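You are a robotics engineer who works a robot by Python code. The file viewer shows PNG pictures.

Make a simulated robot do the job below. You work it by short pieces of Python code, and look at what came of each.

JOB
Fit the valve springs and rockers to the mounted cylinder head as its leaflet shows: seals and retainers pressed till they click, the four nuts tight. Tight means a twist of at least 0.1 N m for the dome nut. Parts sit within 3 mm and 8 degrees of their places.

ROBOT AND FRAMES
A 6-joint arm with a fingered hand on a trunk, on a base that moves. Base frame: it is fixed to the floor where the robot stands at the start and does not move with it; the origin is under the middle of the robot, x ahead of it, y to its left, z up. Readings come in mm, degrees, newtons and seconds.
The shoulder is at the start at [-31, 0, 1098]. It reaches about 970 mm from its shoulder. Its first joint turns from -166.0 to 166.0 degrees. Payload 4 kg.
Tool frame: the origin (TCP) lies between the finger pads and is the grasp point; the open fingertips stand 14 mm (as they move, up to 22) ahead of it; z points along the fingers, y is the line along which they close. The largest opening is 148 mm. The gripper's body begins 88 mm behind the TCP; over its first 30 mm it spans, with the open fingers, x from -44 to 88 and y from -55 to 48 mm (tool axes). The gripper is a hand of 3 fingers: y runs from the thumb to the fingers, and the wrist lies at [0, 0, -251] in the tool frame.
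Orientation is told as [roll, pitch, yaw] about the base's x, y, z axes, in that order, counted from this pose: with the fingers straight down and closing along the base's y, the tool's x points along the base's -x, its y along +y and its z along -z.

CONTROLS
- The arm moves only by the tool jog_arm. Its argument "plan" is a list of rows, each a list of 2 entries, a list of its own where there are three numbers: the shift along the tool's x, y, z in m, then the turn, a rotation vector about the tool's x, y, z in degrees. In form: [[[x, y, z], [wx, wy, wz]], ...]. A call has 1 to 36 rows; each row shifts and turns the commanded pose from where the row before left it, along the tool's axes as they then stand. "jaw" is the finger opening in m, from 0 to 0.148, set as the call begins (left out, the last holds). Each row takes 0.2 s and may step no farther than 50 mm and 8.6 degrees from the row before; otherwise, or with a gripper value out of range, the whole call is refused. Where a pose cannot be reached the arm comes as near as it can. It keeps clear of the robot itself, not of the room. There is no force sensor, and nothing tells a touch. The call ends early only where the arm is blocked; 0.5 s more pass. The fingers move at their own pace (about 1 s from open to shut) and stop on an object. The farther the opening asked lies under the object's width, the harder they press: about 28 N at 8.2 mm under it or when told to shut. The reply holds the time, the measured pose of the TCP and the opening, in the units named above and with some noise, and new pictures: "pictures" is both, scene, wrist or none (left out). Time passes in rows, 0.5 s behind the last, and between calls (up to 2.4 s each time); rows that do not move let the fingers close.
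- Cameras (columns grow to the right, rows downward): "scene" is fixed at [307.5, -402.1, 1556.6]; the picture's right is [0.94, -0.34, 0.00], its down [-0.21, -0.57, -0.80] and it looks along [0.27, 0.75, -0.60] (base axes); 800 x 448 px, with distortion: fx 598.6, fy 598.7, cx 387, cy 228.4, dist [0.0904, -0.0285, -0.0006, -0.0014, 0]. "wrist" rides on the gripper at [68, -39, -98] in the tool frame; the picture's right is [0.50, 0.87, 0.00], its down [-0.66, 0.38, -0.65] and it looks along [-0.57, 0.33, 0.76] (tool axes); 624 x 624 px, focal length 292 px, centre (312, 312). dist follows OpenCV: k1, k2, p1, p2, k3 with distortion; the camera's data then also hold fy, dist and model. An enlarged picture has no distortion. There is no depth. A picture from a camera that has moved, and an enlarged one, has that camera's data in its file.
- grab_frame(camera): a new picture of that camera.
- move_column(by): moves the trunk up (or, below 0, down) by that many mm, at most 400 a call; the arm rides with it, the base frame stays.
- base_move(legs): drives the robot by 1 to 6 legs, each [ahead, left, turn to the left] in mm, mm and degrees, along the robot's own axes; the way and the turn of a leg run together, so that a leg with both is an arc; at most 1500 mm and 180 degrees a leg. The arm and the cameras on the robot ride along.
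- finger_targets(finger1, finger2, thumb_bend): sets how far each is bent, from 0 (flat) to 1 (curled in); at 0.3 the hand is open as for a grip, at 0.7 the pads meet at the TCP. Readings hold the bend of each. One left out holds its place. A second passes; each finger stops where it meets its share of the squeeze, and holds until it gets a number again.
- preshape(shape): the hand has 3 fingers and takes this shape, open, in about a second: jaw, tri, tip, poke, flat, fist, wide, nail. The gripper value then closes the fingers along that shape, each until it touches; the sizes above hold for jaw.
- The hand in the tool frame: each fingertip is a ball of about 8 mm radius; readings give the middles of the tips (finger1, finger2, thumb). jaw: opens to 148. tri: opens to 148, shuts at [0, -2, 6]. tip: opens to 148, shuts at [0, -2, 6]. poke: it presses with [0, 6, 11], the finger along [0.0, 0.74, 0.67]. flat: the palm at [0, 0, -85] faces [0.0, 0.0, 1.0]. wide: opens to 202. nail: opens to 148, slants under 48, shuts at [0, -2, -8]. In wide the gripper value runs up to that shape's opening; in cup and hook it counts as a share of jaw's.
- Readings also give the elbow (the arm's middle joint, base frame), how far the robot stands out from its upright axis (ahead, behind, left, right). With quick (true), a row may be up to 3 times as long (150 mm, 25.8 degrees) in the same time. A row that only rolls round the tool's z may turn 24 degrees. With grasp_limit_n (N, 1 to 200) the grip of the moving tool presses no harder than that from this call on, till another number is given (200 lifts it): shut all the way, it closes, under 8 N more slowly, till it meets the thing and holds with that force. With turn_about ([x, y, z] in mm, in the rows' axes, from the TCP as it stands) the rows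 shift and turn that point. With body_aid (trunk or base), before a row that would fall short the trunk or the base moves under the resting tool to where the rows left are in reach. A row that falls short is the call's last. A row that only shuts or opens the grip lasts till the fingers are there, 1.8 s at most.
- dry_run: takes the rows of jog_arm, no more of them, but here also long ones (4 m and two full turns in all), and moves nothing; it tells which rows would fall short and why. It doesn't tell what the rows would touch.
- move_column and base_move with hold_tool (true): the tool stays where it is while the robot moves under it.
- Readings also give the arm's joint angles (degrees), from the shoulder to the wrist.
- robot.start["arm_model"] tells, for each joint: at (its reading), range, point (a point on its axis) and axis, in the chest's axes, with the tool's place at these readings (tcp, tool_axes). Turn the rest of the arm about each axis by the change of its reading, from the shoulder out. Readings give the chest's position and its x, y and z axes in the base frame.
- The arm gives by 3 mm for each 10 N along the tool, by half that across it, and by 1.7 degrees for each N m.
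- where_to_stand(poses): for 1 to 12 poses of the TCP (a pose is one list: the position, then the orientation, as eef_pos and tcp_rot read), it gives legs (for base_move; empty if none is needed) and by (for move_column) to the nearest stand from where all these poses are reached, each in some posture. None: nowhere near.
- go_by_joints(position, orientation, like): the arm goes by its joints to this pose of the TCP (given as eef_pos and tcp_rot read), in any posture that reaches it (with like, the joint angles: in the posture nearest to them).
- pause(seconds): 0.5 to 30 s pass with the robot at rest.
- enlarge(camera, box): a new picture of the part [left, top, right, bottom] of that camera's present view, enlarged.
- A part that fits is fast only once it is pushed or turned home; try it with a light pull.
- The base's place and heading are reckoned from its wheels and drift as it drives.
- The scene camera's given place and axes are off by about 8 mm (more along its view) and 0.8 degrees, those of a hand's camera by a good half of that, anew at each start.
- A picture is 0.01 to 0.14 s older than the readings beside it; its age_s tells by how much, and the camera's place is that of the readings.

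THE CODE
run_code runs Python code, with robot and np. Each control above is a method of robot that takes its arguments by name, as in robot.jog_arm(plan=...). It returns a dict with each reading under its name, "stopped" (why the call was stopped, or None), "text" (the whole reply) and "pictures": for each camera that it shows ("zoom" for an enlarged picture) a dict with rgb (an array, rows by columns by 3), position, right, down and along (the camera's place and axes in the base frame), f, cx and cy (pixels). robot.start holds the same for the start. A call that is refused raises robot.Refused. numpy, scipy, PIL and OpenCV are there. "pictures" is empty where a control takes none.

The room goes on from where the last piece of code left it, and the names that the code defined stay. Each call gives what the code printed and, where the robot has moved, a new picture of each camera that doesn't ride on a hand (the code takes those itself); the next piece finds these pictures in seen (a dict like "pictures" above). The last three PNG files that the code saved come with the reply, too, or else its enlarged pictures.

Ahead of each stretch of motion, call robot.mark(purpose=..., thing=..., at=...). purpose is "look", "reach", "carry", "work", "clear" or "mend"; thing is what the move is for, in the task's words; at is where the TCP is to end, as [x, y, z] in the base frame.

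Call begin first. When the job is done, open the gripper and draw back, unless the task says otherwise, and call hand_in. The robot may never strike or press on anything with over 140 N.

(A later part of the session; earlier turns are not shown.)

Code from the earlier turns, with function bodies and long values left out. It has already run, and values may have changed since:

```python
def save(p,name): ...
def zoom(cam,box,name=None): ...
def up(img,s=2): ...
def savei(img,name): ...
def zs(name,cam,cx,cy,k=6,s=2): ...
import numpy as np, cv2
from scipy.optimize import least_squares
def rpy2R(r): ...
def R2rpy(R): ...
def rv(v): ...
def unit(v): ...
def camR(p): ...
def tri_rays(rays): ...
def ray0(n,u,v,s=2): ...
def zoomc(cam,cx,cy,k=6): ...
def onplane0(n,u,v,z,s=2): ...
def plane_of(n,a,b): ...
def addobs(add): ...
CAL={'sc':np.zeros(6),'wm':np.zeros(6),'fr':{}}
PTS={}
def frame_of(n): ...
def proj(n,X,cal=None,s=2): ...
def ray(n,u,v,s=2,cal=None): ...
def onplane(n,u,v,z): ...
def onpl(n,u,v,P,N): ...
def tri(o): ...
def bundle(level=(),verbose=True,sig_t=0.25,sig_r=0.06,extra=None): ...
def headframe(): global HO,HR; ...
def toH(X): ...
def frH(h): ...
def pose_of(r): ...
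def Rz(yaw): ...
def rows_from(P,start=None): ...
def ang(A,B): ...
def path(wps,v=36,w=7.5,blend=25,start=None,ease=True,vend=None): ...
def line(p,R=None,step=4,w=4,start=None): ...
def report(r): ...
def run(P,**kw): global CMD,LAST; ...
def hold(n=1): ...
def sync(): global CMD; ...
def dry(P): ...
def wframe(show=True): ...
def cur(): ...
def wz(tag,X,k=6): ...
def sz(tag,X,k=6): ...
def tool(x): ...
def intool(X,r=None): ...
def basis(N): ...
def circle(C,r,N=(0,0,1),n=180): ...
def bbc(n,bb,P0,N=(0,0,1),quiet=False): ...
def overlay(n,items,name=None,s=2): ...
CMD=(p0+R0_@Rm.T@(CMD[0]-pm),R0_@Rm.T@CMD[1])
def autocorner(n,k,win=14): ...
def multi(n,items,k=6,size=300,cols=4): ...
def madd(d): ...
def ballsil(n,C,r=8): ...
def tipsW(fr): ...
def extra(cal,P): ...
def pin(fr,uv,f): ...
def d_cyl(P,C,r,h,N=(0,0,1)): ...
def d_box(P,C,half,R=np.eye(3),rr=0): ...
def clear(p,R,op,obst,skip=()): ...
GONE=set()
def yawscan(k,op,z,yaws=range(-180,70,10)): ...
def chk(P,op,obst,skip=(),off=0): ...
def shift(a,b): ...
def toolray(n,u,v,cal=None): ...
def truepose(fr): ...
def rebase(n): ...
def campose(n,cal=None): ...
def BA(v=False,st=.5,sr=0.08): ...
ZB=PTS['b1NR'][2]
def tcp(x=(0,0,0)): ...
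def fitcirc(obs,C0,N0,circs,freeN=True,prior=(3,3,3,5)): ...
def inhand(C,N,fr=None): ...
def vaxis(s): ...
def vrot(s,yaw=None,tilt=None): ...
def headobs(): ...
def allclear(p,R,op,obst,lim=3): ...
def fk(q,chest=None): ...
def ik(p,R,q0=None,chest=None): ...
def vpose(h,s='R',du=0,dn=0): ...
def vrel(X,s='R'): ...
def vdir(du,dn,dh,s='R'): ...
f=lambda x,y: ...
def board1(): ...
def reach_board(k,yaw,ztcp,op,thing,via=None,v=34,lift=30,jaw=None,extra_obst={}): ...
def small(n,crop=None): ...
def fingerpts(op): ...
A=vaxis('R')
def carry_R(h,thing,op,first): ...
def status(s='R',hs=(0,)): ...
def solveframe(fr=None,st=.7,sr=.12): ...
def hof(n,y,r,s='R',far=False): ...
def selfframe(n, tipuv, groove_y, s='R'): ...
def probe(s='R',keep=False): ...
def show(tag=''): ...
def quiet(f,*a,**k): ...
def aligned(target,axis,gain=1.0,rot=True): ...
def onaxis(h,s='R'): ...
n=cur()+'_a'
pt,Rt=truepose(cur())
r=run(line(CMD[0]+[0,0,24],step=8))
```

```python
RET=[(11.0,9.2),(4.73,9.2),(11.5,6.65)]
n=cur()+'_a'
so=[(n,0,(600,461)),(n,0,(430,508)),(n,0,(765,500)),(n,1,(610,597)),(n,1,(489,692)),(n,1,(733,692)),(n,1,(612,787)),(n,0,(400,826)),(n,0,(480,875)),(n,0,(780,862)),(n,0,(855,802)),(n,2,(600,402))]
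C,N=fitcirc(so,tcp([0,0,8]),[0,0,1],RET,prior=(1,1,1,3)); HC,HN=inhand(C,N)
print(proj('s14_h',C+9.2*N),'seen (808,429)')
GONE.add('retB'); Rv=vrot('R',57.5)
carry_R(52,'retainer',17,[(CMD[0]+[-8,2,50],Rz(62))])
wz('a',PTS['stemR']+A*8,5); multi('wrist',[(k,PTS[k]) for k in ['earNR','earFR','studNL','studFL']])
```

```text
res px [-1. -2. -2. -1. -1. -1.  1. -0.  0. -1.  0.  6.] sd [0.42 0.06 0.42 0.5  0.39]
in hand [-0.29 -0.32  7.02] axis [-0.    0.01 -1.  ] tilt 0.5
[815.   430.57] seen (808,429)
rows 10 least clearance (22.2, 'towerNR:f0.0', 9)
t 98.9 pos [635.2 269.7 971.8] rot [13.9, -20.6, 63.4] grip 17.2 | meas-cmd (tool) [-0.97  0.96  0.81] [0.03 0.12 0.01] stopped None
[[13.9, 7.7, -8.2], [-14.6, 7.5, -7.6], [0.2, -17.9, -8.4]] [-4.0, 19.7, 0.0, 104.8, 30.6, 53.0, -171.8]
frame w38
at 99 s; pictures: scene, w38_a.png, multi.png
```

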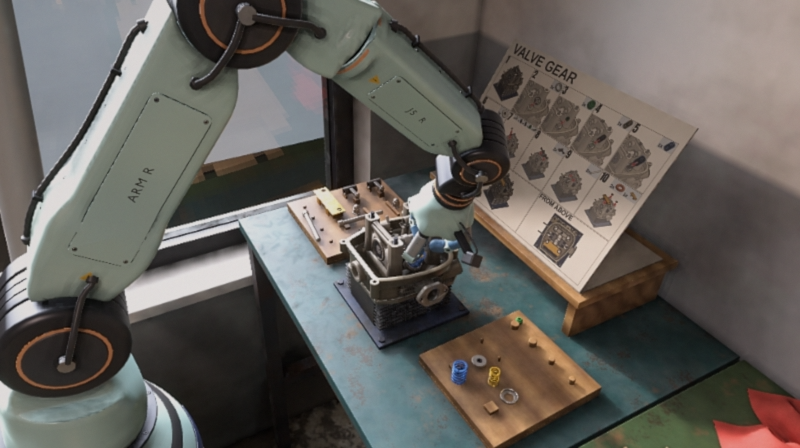

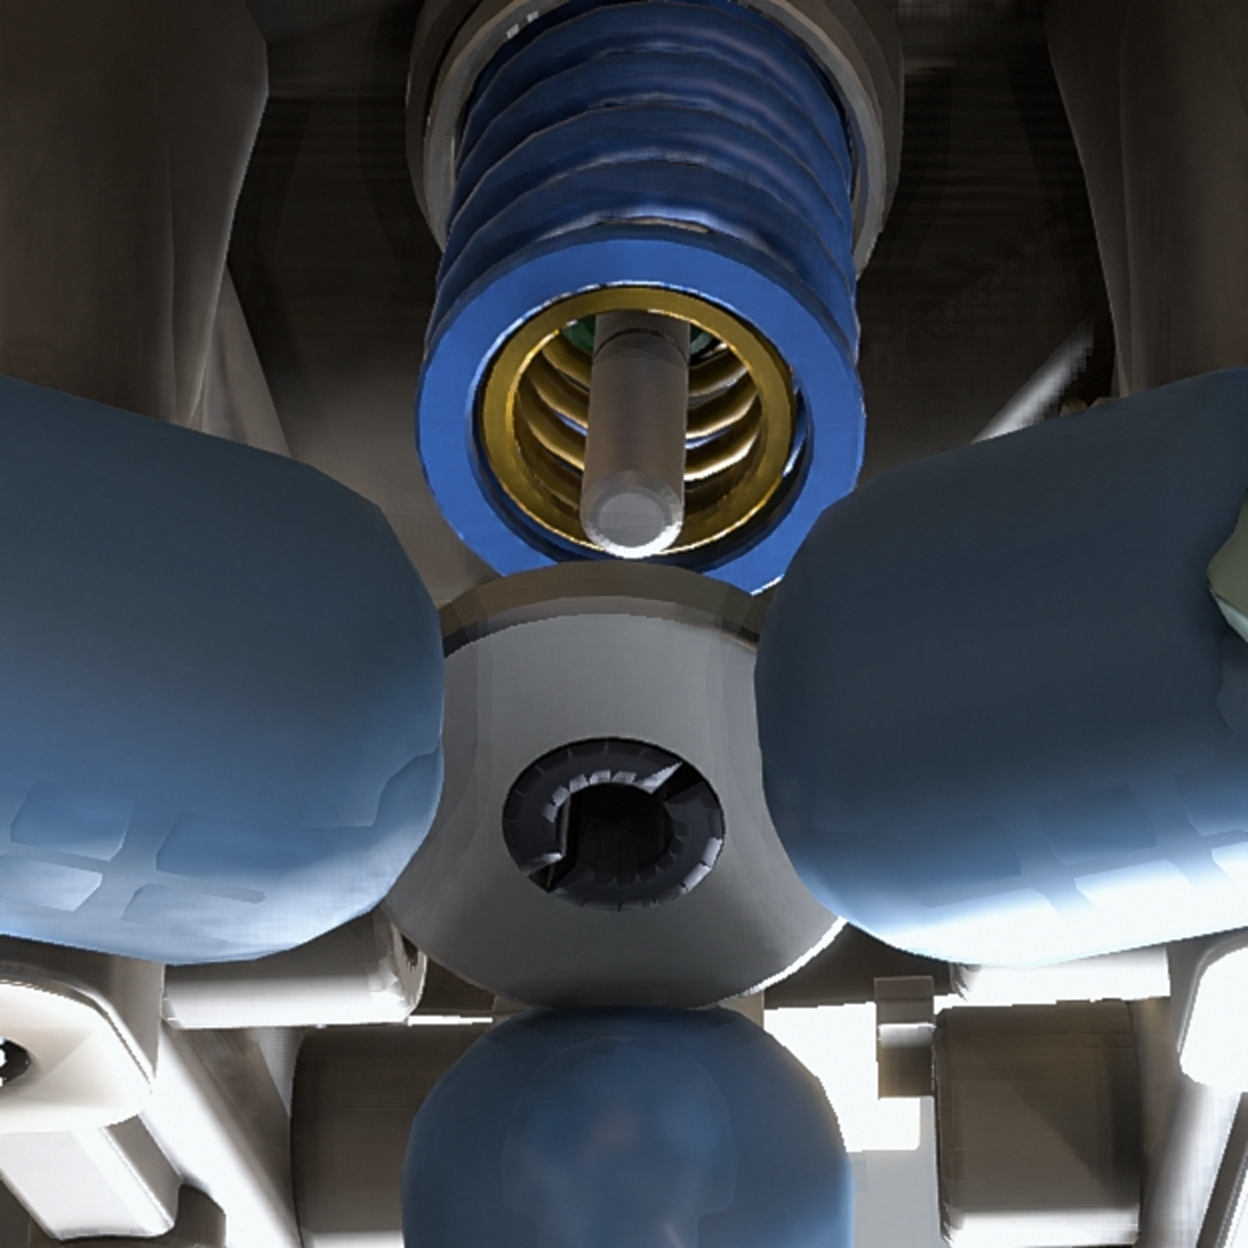

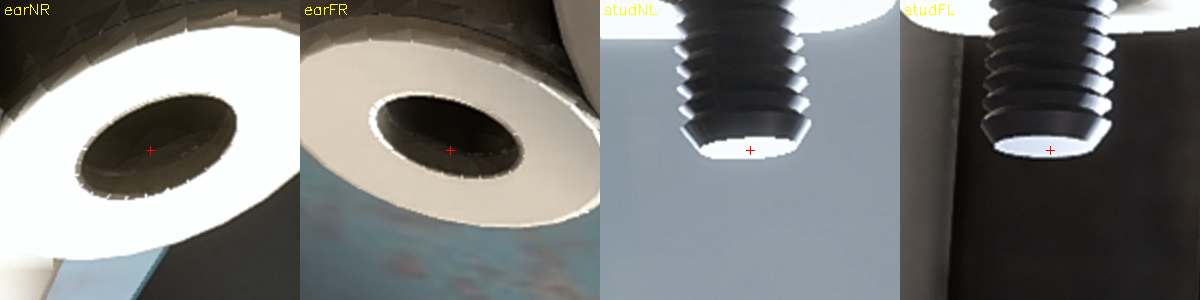

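```python
madd({'earNR':(156,146),'earFR':(448,137),'studNL':(747,148),'studFL':(1045,147)}); n=cur()+'_a'
addobs({n:{'stemR':(632,516)}}); solveframe()
pt,Rt=truepose(cur())
so=[(n,0,(605,613)),(n,0,(447,655)),(n,0,(752,650)),(n,1,(612,737)),(n,1,(503,824)),(n,1,(724,824)),(n,1,(614,911)),(n,0,(410,940)),(n,0,(490,993)),(n,0,(760,985)),(n,0,(835,922))]
C,N=fitcirc(so,pt+Rt@np.array([-.77,-.04,7.7]),Rt@HN,RET,prior=(.5,.5,.3,1.5)); HC,HN=inhand(C,N); status('R',(0,9.2))
bbc(n,(418,861,240,None),onaxis(31.3),A); print('blue top',vrel(bbc.C))
```

```text
w38 [-0.05 -0.09  0.17  0.27  0.55  0.33] res px [ 1.  0.  0. -1. -1.  3. -0. -1. -0. -1.]
res px [-0.  1. -2.  1. -2.  1. -1.  1.  1.  0. -0.] sd [0.24 0.07 0.23 0.36 0.42]
in hand [-0.91 -0.07  7.67] axis [ 0.02  0.   -1.  ] tilt 0.9
true-cmd [0.11 0.52 0.01] [ 0.04  0.05 -0.19] stem [ 0.05  0.19 38.11]
 part at 0 [ 0.23  1.17 51.35]
 part at 9.2 [ 0.14  1.07 60.55]
w38_a centre [634.27 279.81 946.84] dia 22.10 res [-0. -0. -0.]
blue top [-0.16 -0.01 31.3 ]
at 99 s; pictures: none, as the robot has not moved
```

```python
a=aligned(onaxis(46),A,1); b=aligned(onaxis(40.3),A,1)
P=line(*a,step=4); P+=line(*b,step=3,start=P[-1])
r=run(P); print(r['fingertips'])
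wframe(False); wz('a',tcp([0,0,10]),4.5); small(cur()+'_a'); multi('wrist',[(k,PTS[k]) for k in ['earNR','earFR','studNR','studFR']])
```

```text
t 100.0 pos [634.3 273.  961.9] rot [14.1, -19.8, 63.2] grip 17.2 | meas-cmd (tool) [-0.64  1.12  0.17] [ 0.03 -0.03  0.38] stopped None
[[13.9, 7.7, -8.2], [-14.6, 7.5, -7.6], [0.2, -17.9, -8.4]]
frame w39
at 100 s; pictures: scene, w39_a.png, multi.png
```

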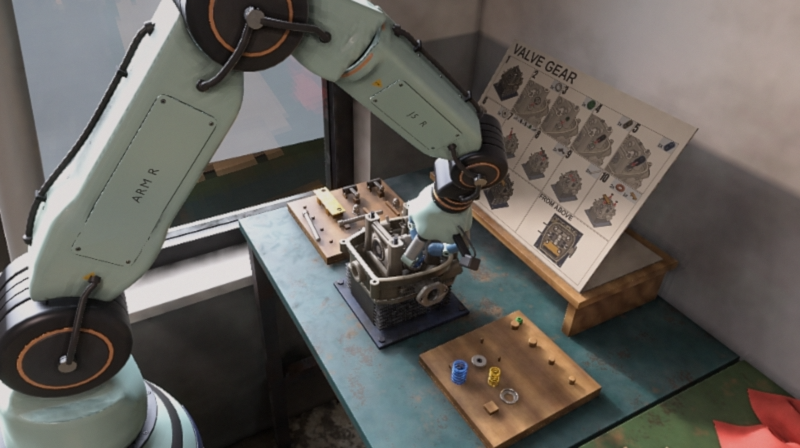

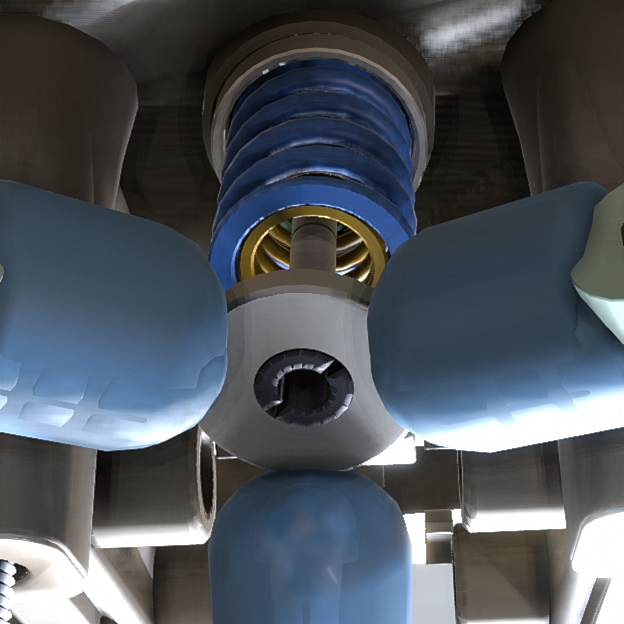

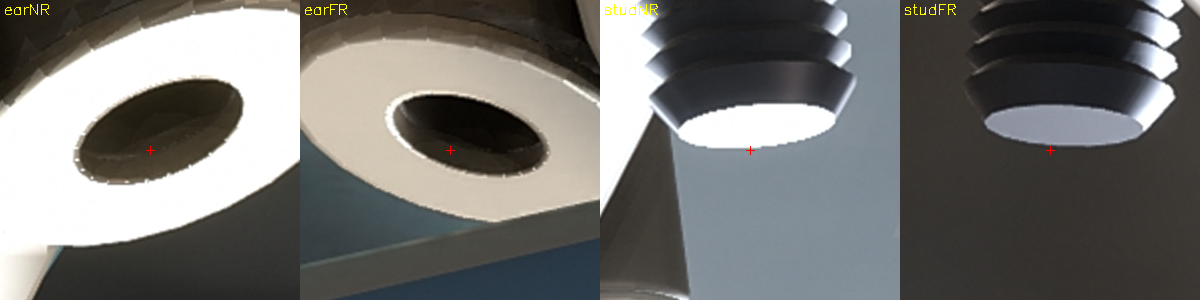

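```python
madd({'earNR':(159,131),'earFR':(468,133),'studNR':(757,126),'studFR':(1064,125)}); solveframe(); status('R',(0,9.2))
a=aligned(onaxis(38.8),A,1,False); b=aligned(onaxis(31),A,1,False)
P=line(*a,step=2); P+=line(*b,step=1.6,start=P[-1])
robot.mark(purpose='work',thing='retainer',at=aligned(onaxis(24.5),A,1,False)[0].tolist())
r=run(P); print(r['fingertips'])
wframe(False); wz('a',tcp([0,0,6]),5.5)
```

```text
w39 [ 0.05 -0.06 -0.12  0.08 -0.03  0.85] res px [ 1.  0.  0.  0. -1.  0. -1. -1.]
true-cmd [0.37 0.38 0.86] [ 0.07 -0.1   0.08] stem [ 0.05  0.19 38.11]
 part at 0 [ 0.34  0.07 41.15]
 part at 9.2 [ 0.32  0.06 50.35]
t 101.9 pos [633.6 276.3 951.9] rot [14.1, -19.8, 63.2] grip 17.7 | meas-cmd (tool) [0.33 0.38 0.53] [ 0.03 -0.03  0.38] stopped None
[[12.9, 7.9, -7.4], [-14.9, 7.1, -8.3], [0.2, -17.9, -8.4]]
frame w40
at 102 s; pictures: scene, w40_a.png
```

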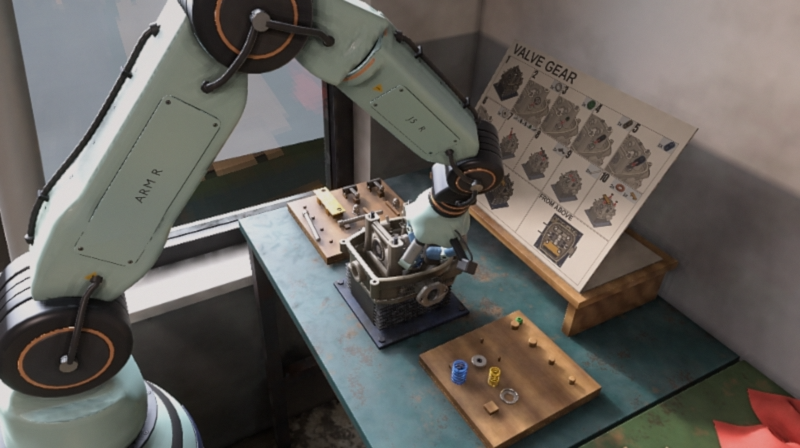

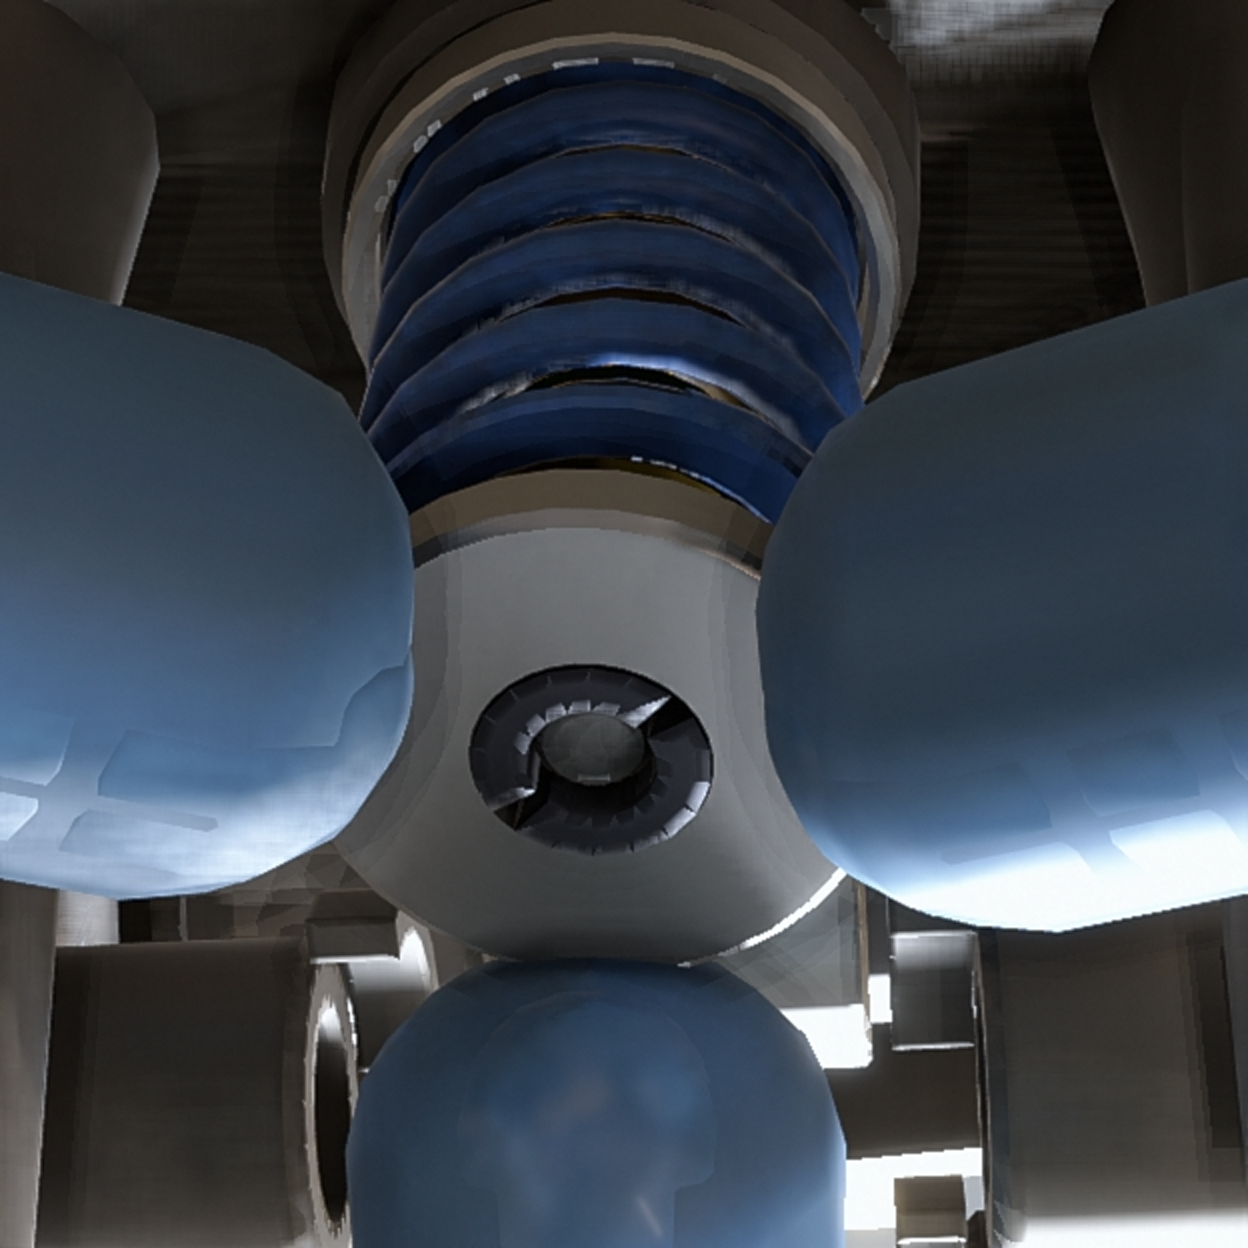

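```python
RB=CMD[0]-A*31.0     # commanded point for retainer foot at height 0
def retH(n,tip,col,s='R'):
    """height of the retainer's top from the stem tip's and the collet ring's pixels"""
    fr=frame_of(n); A=vaxis(s); nin=np.cross(A,HR[:,0])*(1 if s=='R' else -1)
    def f(x):
        CAL['fr'][fr]=np.r_[0,0,0,HR[:,0]*x[0]+nin*x[1]+A*x[2]]; return np.r_[(proj(n,PTS['stem'+s])-tip)/2,(x[1]-.3)/.5]
    r=least_squares(f,[0,0,0.]); f(r.x); print('true-cmd',r.x,'retainer top %.2f'%hof(n,col,4.73,s))
P=line(RB+A*26,step=2.5); P+=line(RB+A*20,step=1.5,start=P[-1])
r=run(P,grasp_limit_n=10); print(r['fingertips'])
wframe(False); wz('a',tcp([0,0,0]),5.5)
```

```text
t 103.3 pos [634.3 280.  948.4] rot [13.9, -19.9, 63.3] grip 17.8 | meas-cmd (tool) [-1.72  0.3  -5.84] [ 0.2  -0.1   0.27] stopped None
[[14.1, 8.4, -8.0], [-14.9, 7.7, -8.2], [0.2, -17.9, -8.4]]
frame w41
at 104 s; pictures: scene, w41_a.png
```

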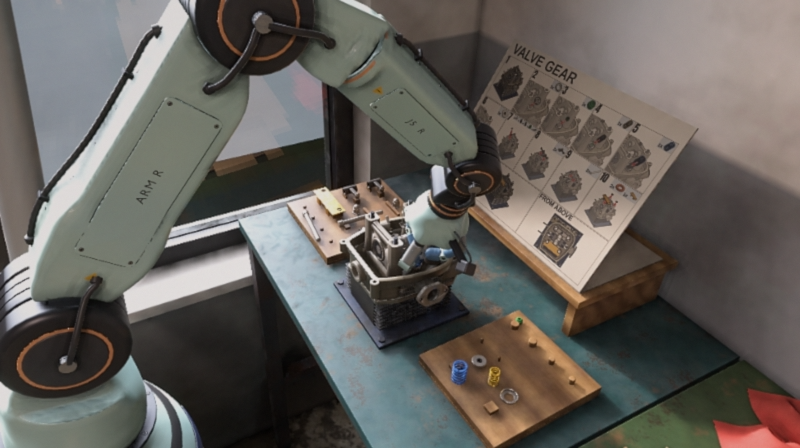

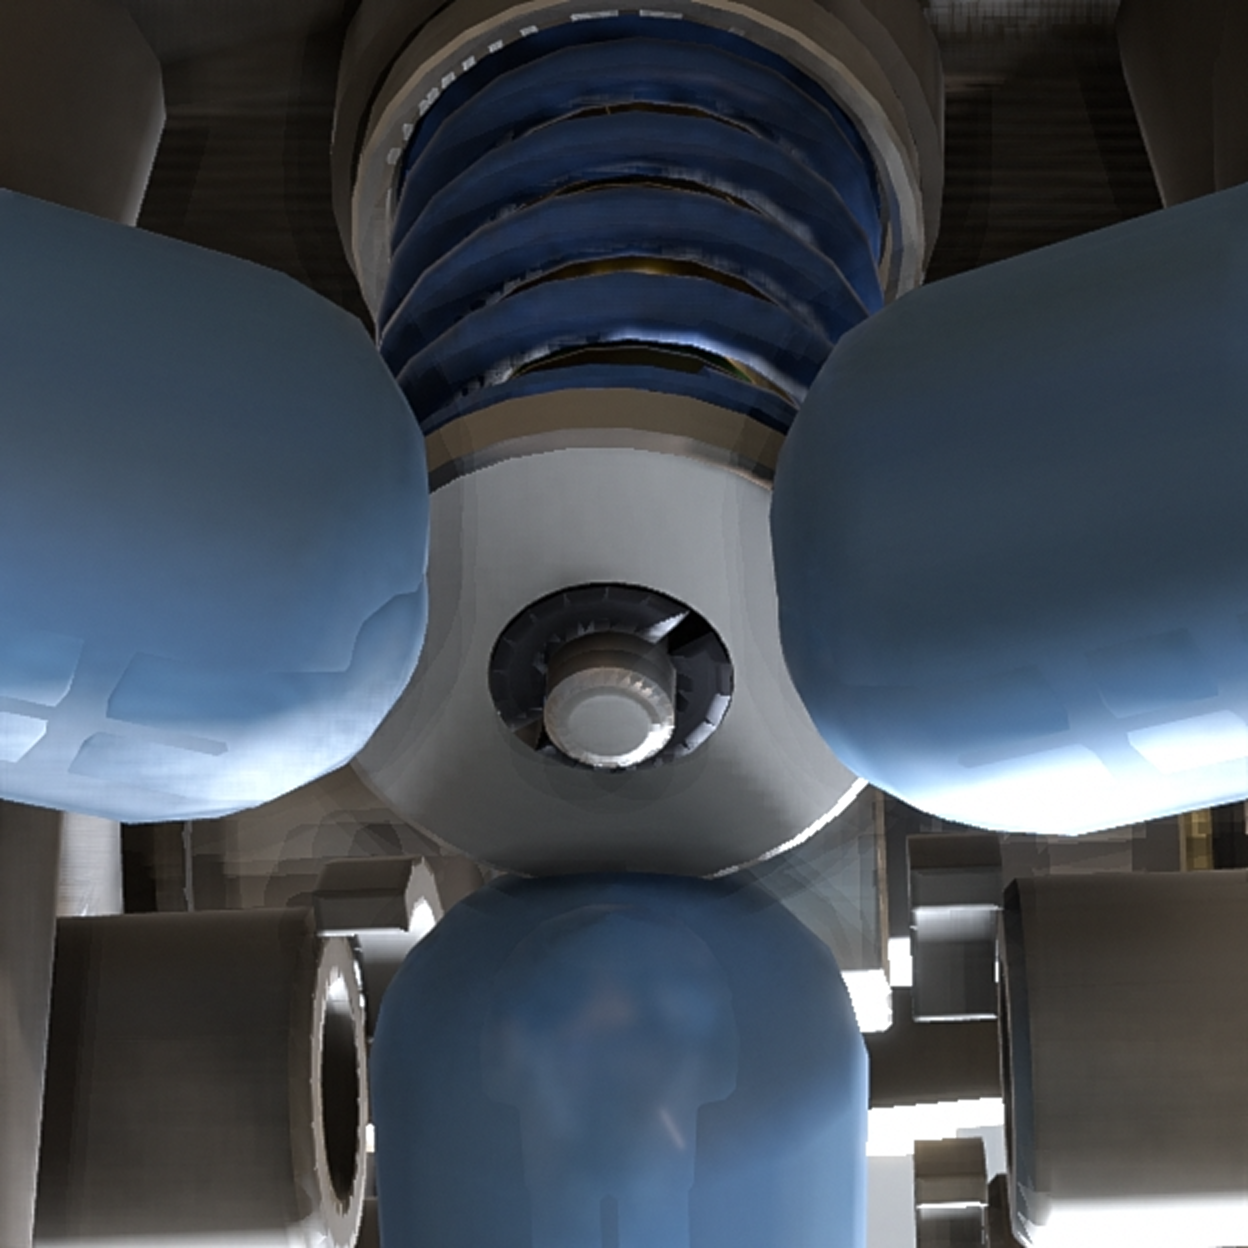

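```python
n=cur()+'_a'; retH(n,(610,723),582); print('rim underside %.2f'%hof(n,388,11.5),'blue top ring lower edge %.2f'%hof(n,362,11))
r=run(line(RB+A*16,step=1.4),grasp_limit_n=14); print(r['fingertips'])
wframe(False); wz('a',tcp([0,0,-4]),5.5)
```

```text
true-cmd [0.42 0.3  6.18] retainer top 35.50
rim underside 32.57 blue top ring lower edge 30.09
t 107.3 pos [632.3 278.3 946.9] rot [13.8, -20.0, 63.3] grip 19.1 | meas-cmd (tool) [ 1.12  1.17 -9.01] [ 0.3  -0.2   0.24] stopped None
[[14.2, 7.8, -9.2], [-15.3, 7.4, -8.7], [-0.6, -17.1, -8.9]]
frame w42
at 108 s; pictures: scene, w42_a.png
```

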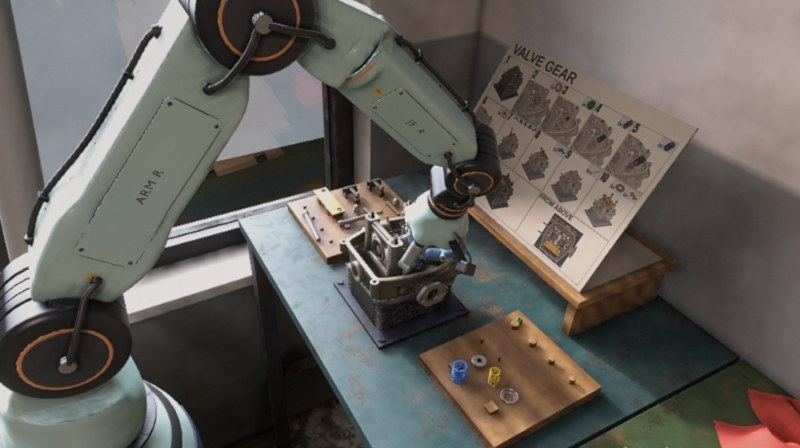

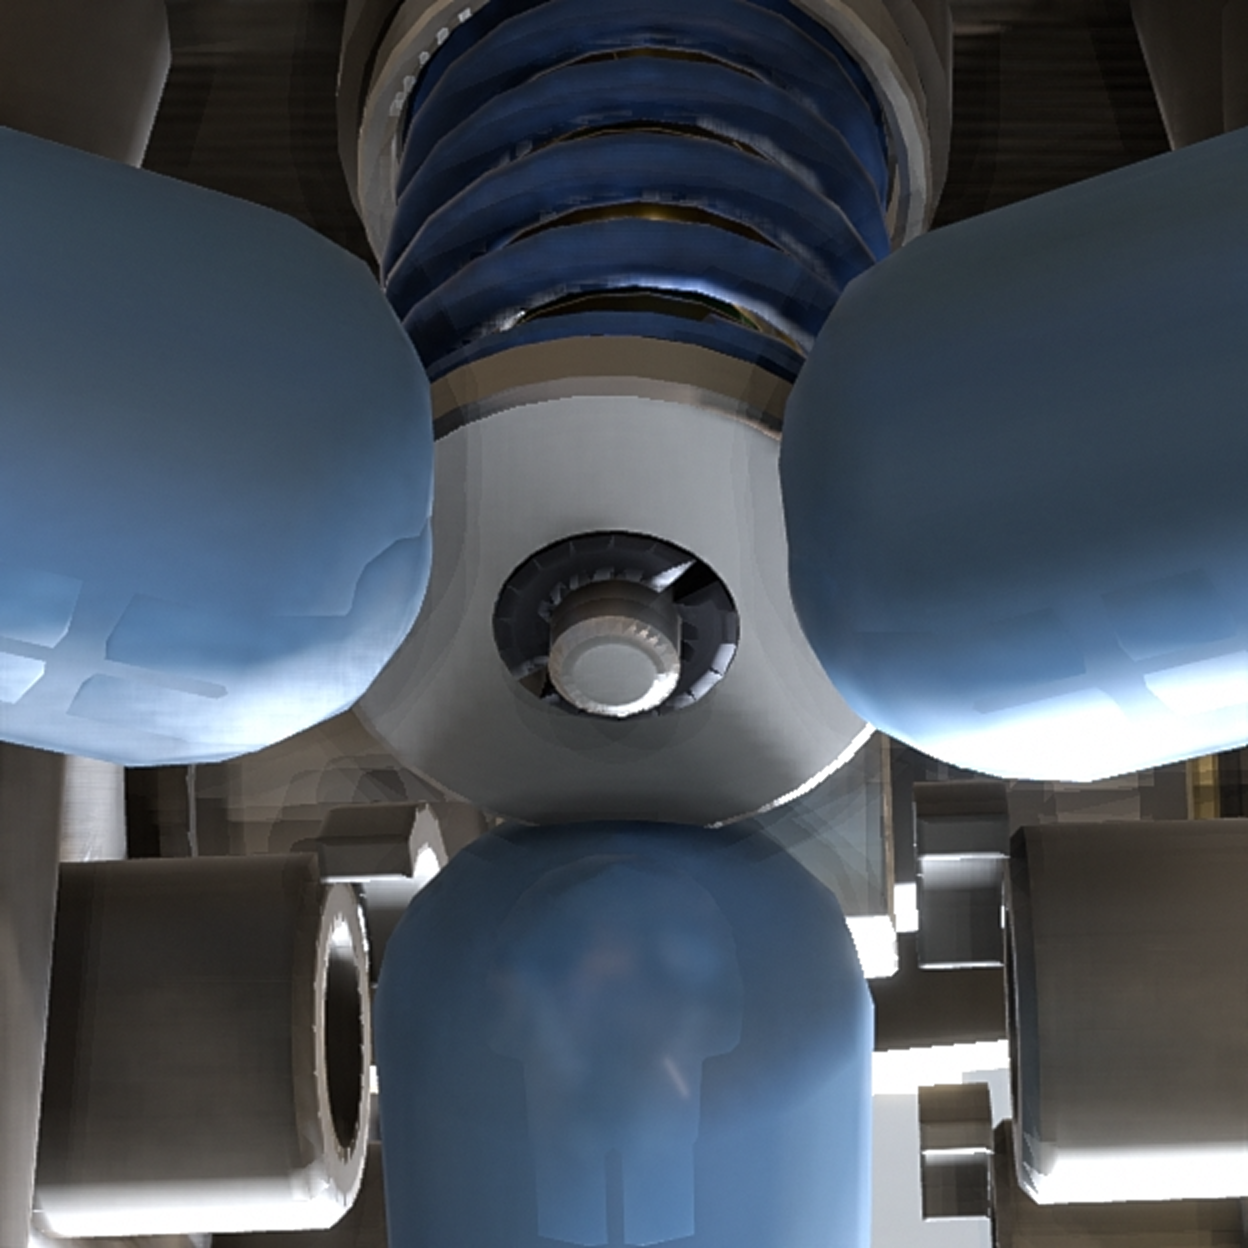

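```python
retH('w42_a',np.array([614,672]),531)
print(CMD[0]-RB, (CMD[0]-RB)@A, HC, HN, RET)
wframe(True)
print(cur())
```

```text
true-cmd [0.46 0.3  9.3 ] retainer top 35.55
[ 0.99 -6.64 14.52] 15.999999999999977 [-0.91 -0.07  7.67] [ 0.02  0.   -1.  ] [(11.0, 9.2), (4.73, 9.2), (11.5, 6.65)]
frame w43
w43
at 111 s; pictures: w43.png
```

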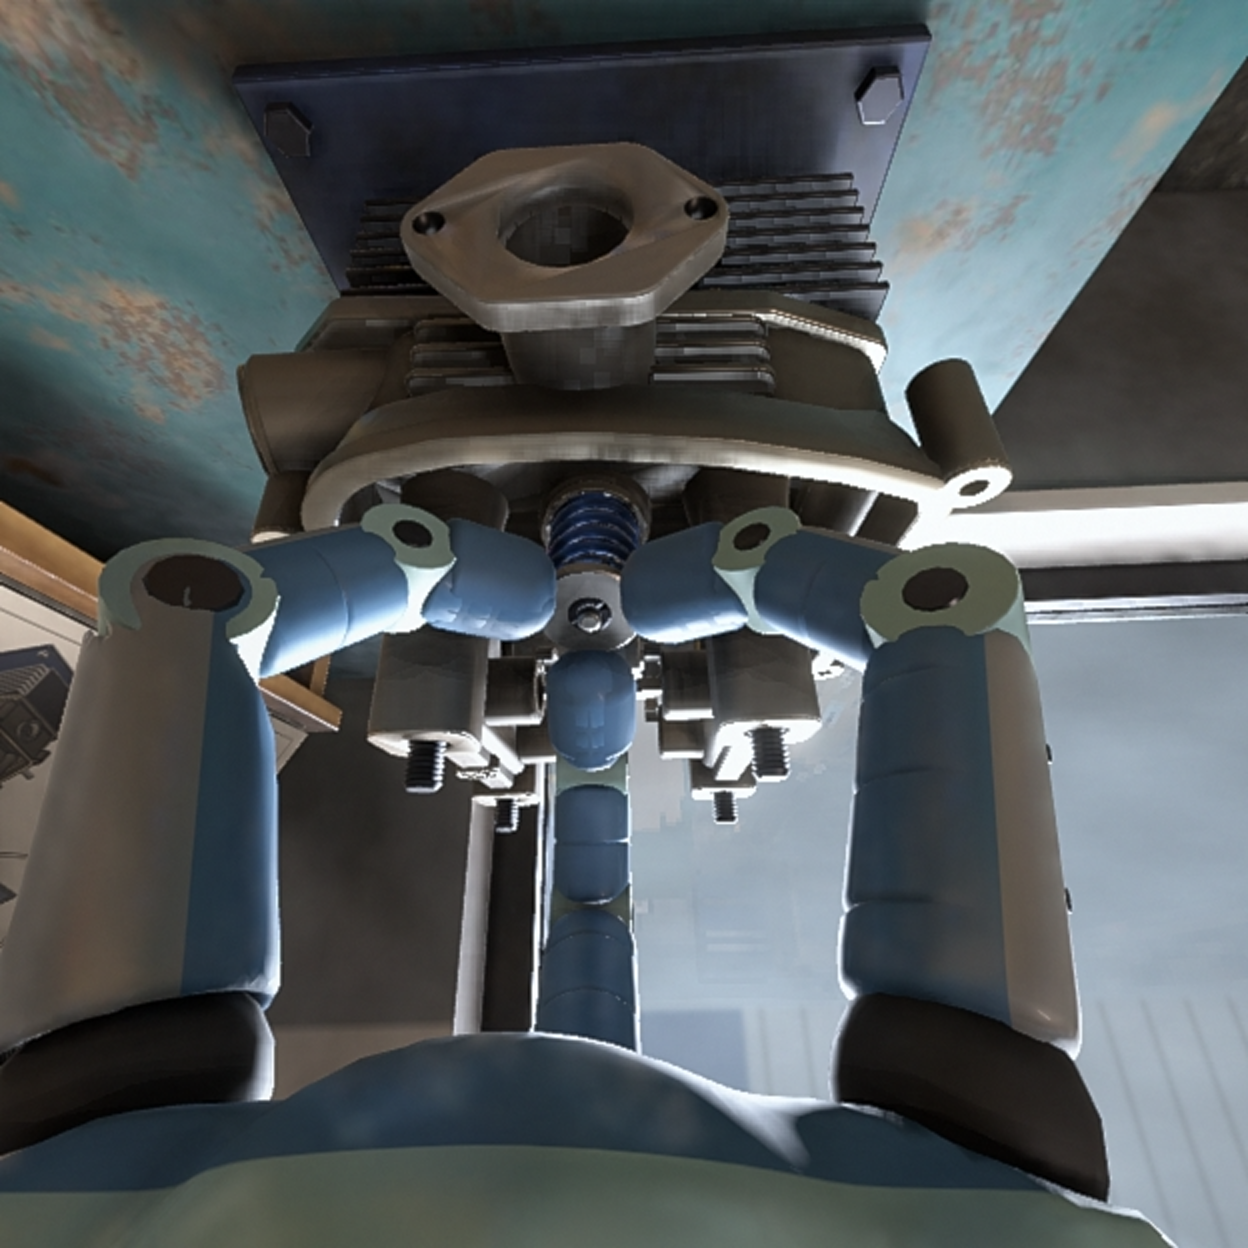

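View /workdir/runs/start0/l1.png

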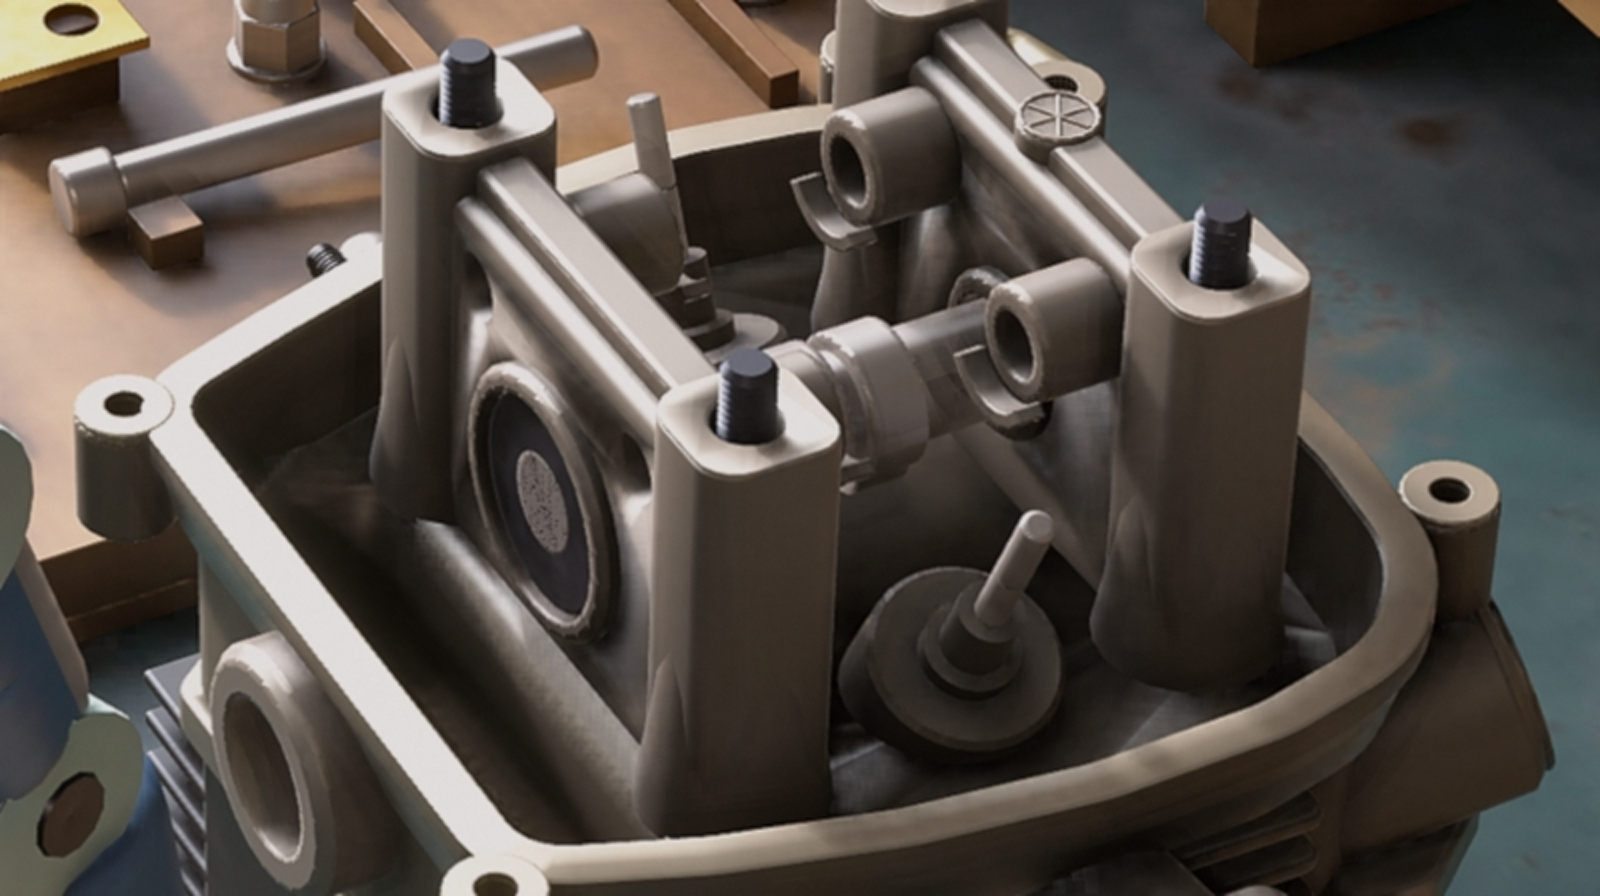

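View /workdir/runs/start0/l2.png

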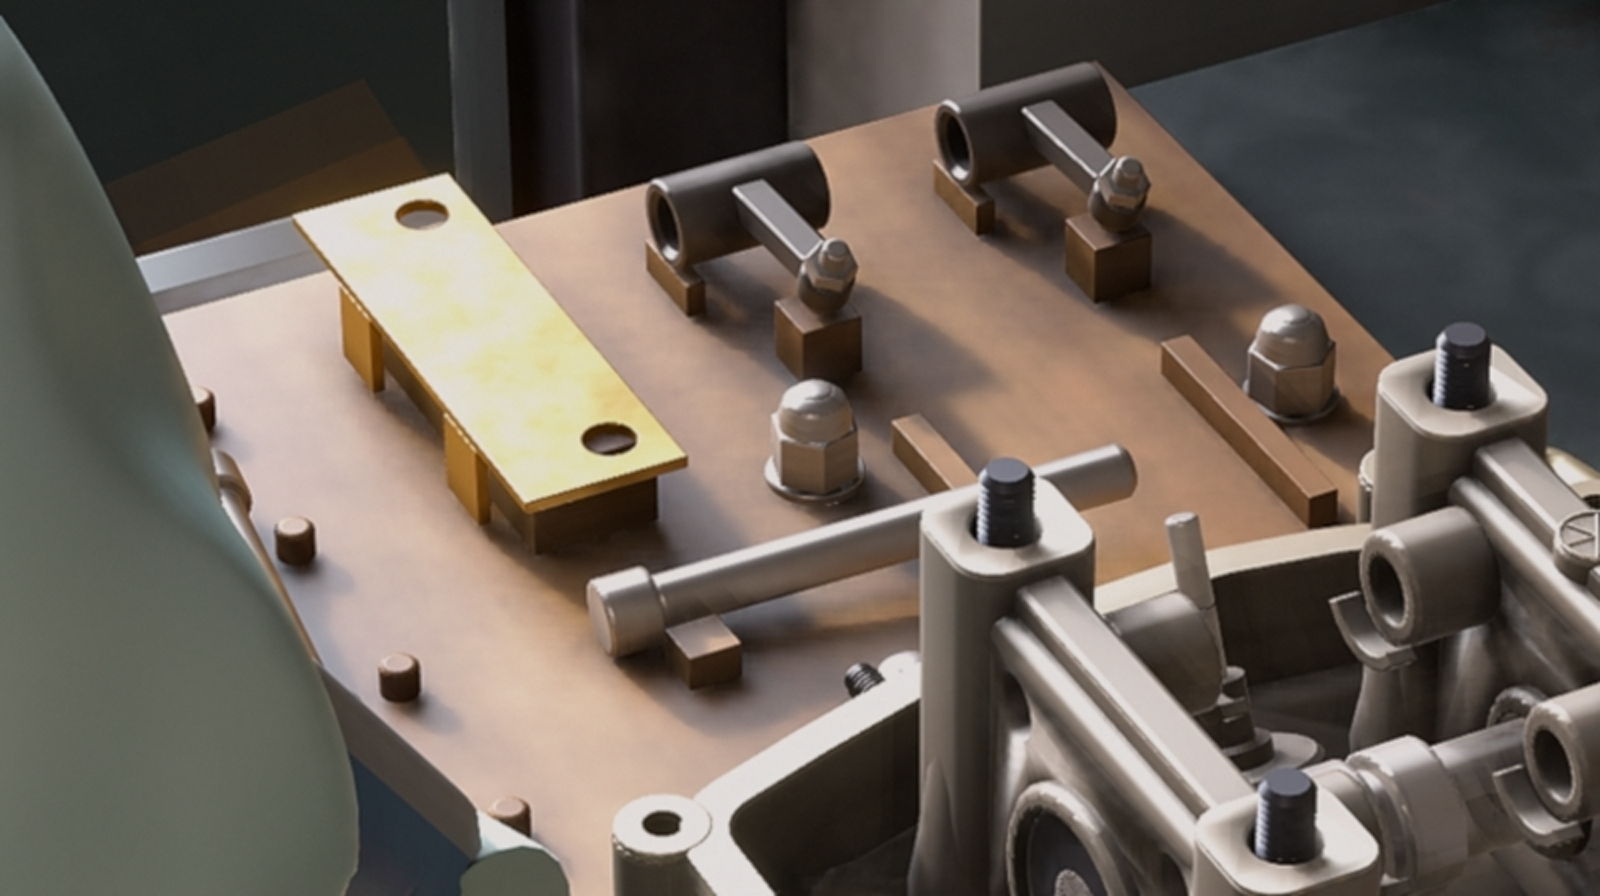

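View /workdir/runs/start0/l3.png

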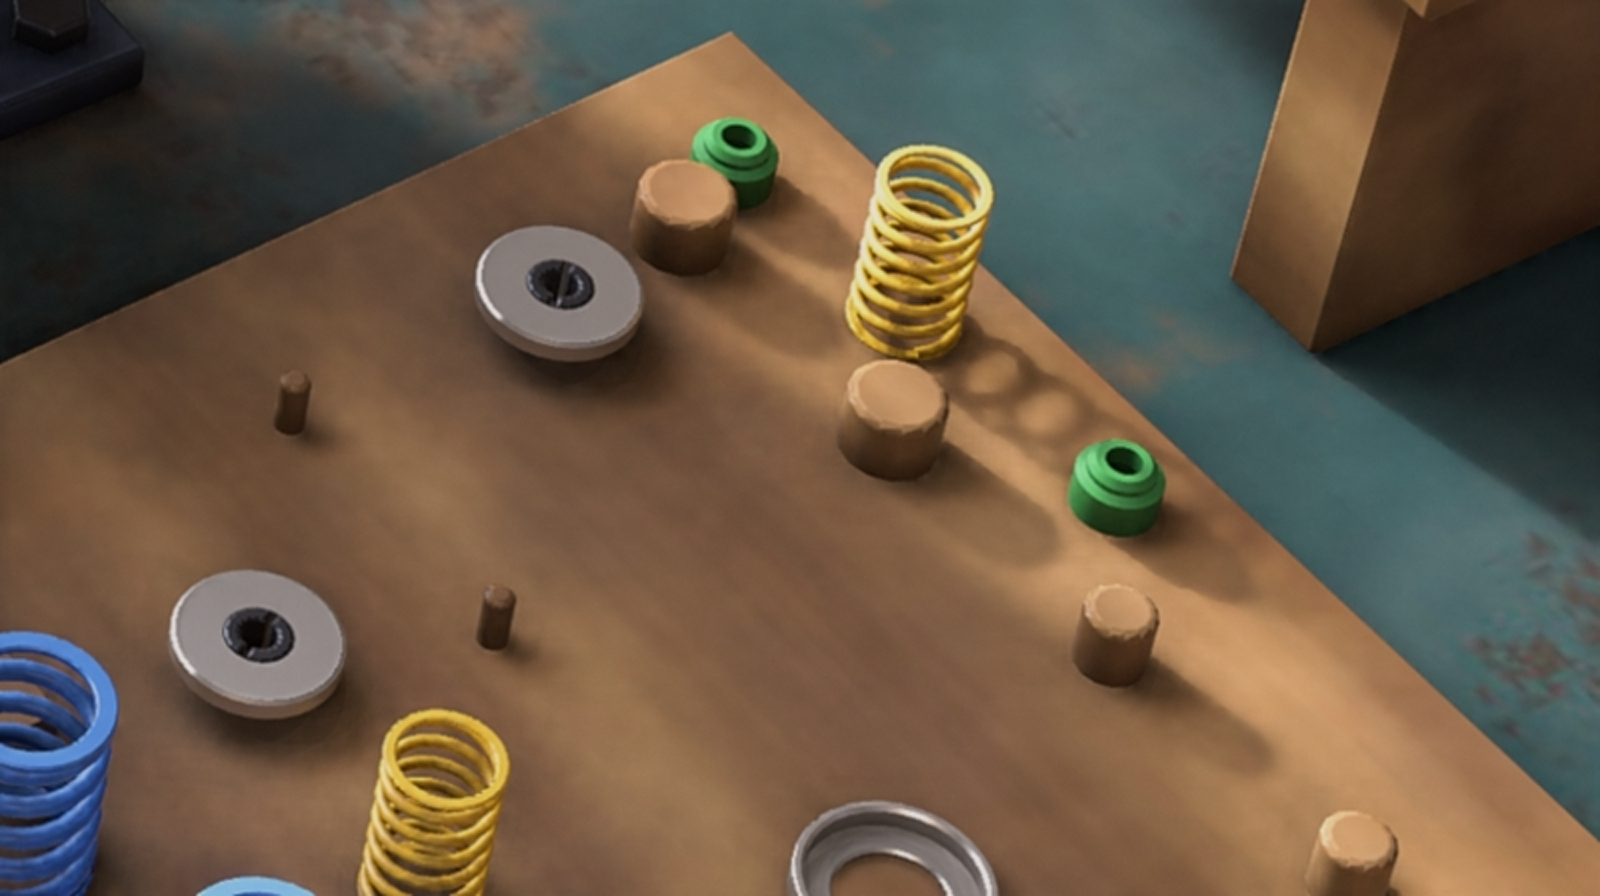

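View /workdir/runs/start0/leaf.png

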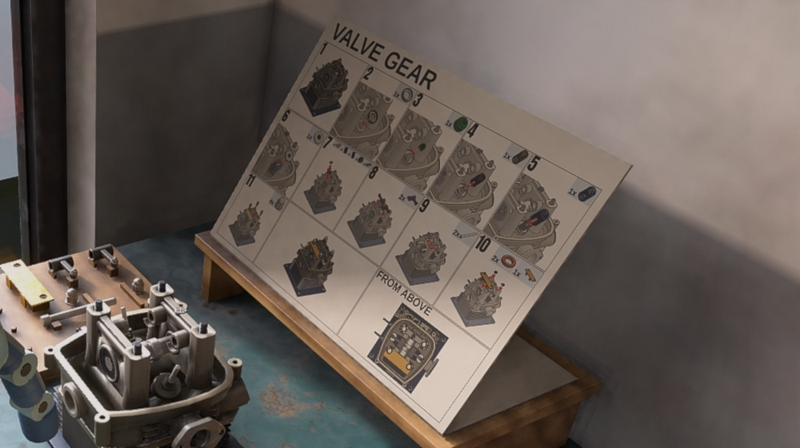

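```python
import os
from PIL import Image
p=robot.grab_frame(camera='scene')['pictures']['scene']
Image.fromarray(np.asarray(p['rgb'])).resize((1600,896),Image.LANCZOS).save('tmp_s.png')
```

```text
at 113 s; pictures: tmp_s.png
```

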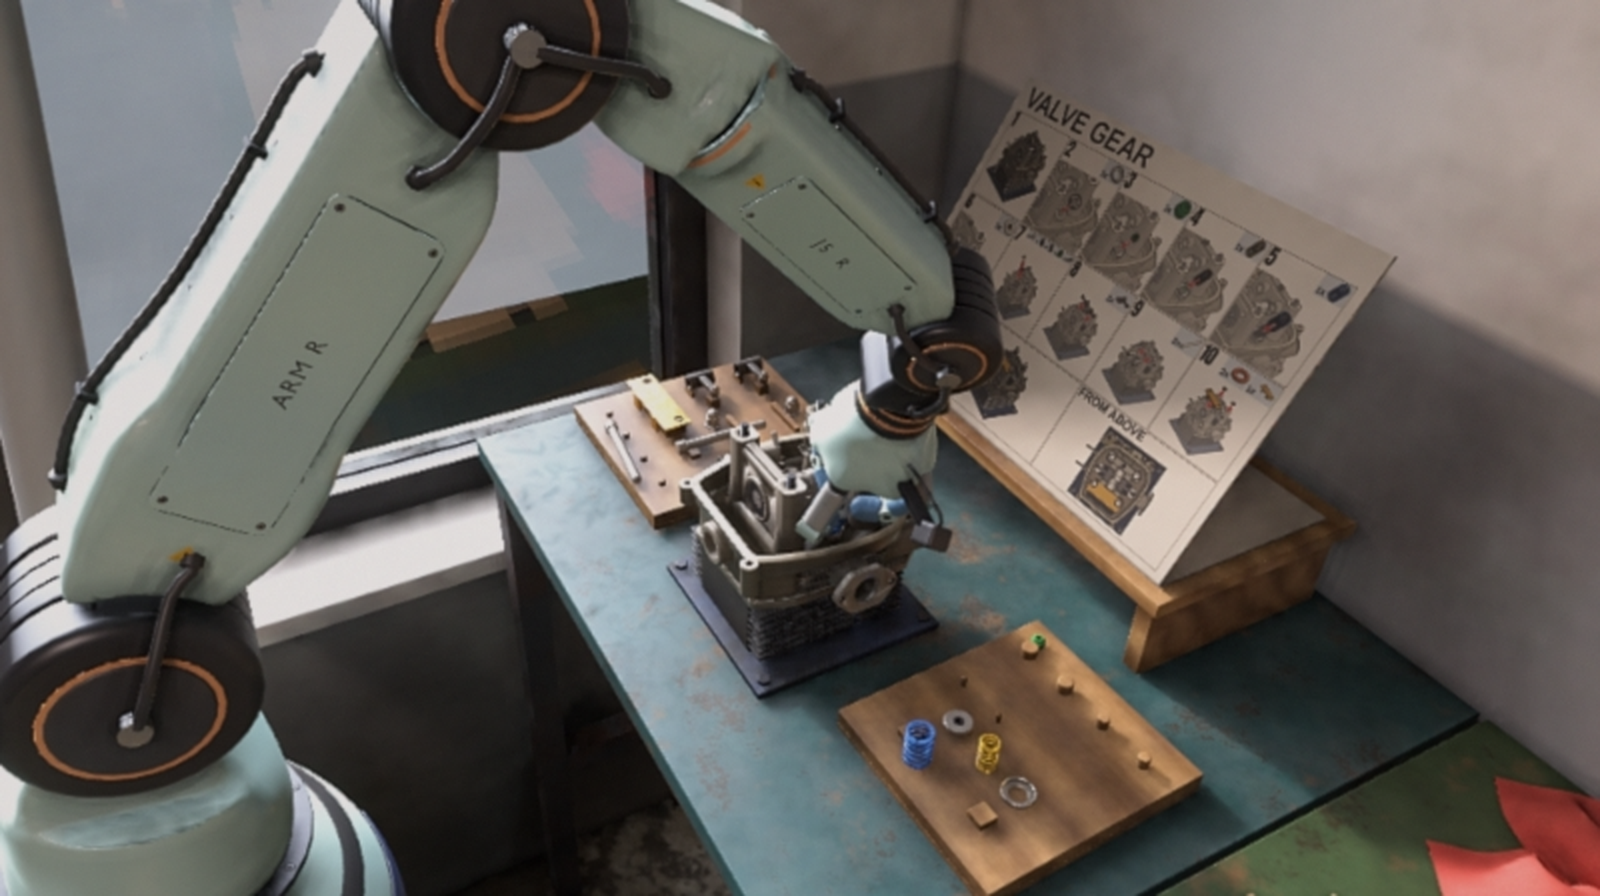

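```python
def enl(cam,cx,cy,k,name,up=2):
    W,H=(800,448) if cam=='scene' else (624,624)
    p=robot.enlarge(camera=cam,box=[cx-W/k/2,cy-H/k/2,cx+W/k/2,cy+H/k/2])['pictures']['zoom']
    im=Image.fromarray(np.asarray(p['rgb'])); im=im.resize((im.width*up,im.height*up),Image.LANCZOS); im.save(name+'.png'); return p
enl('scene',525,155,8,'tmp1'); enl('scene',585,195,7,'tmp2'); enl('scene',558,238,7,'tmp3');
```

```text
at 118 s; pictures: tmp1.png, tmp2.png, tmp3.png
```

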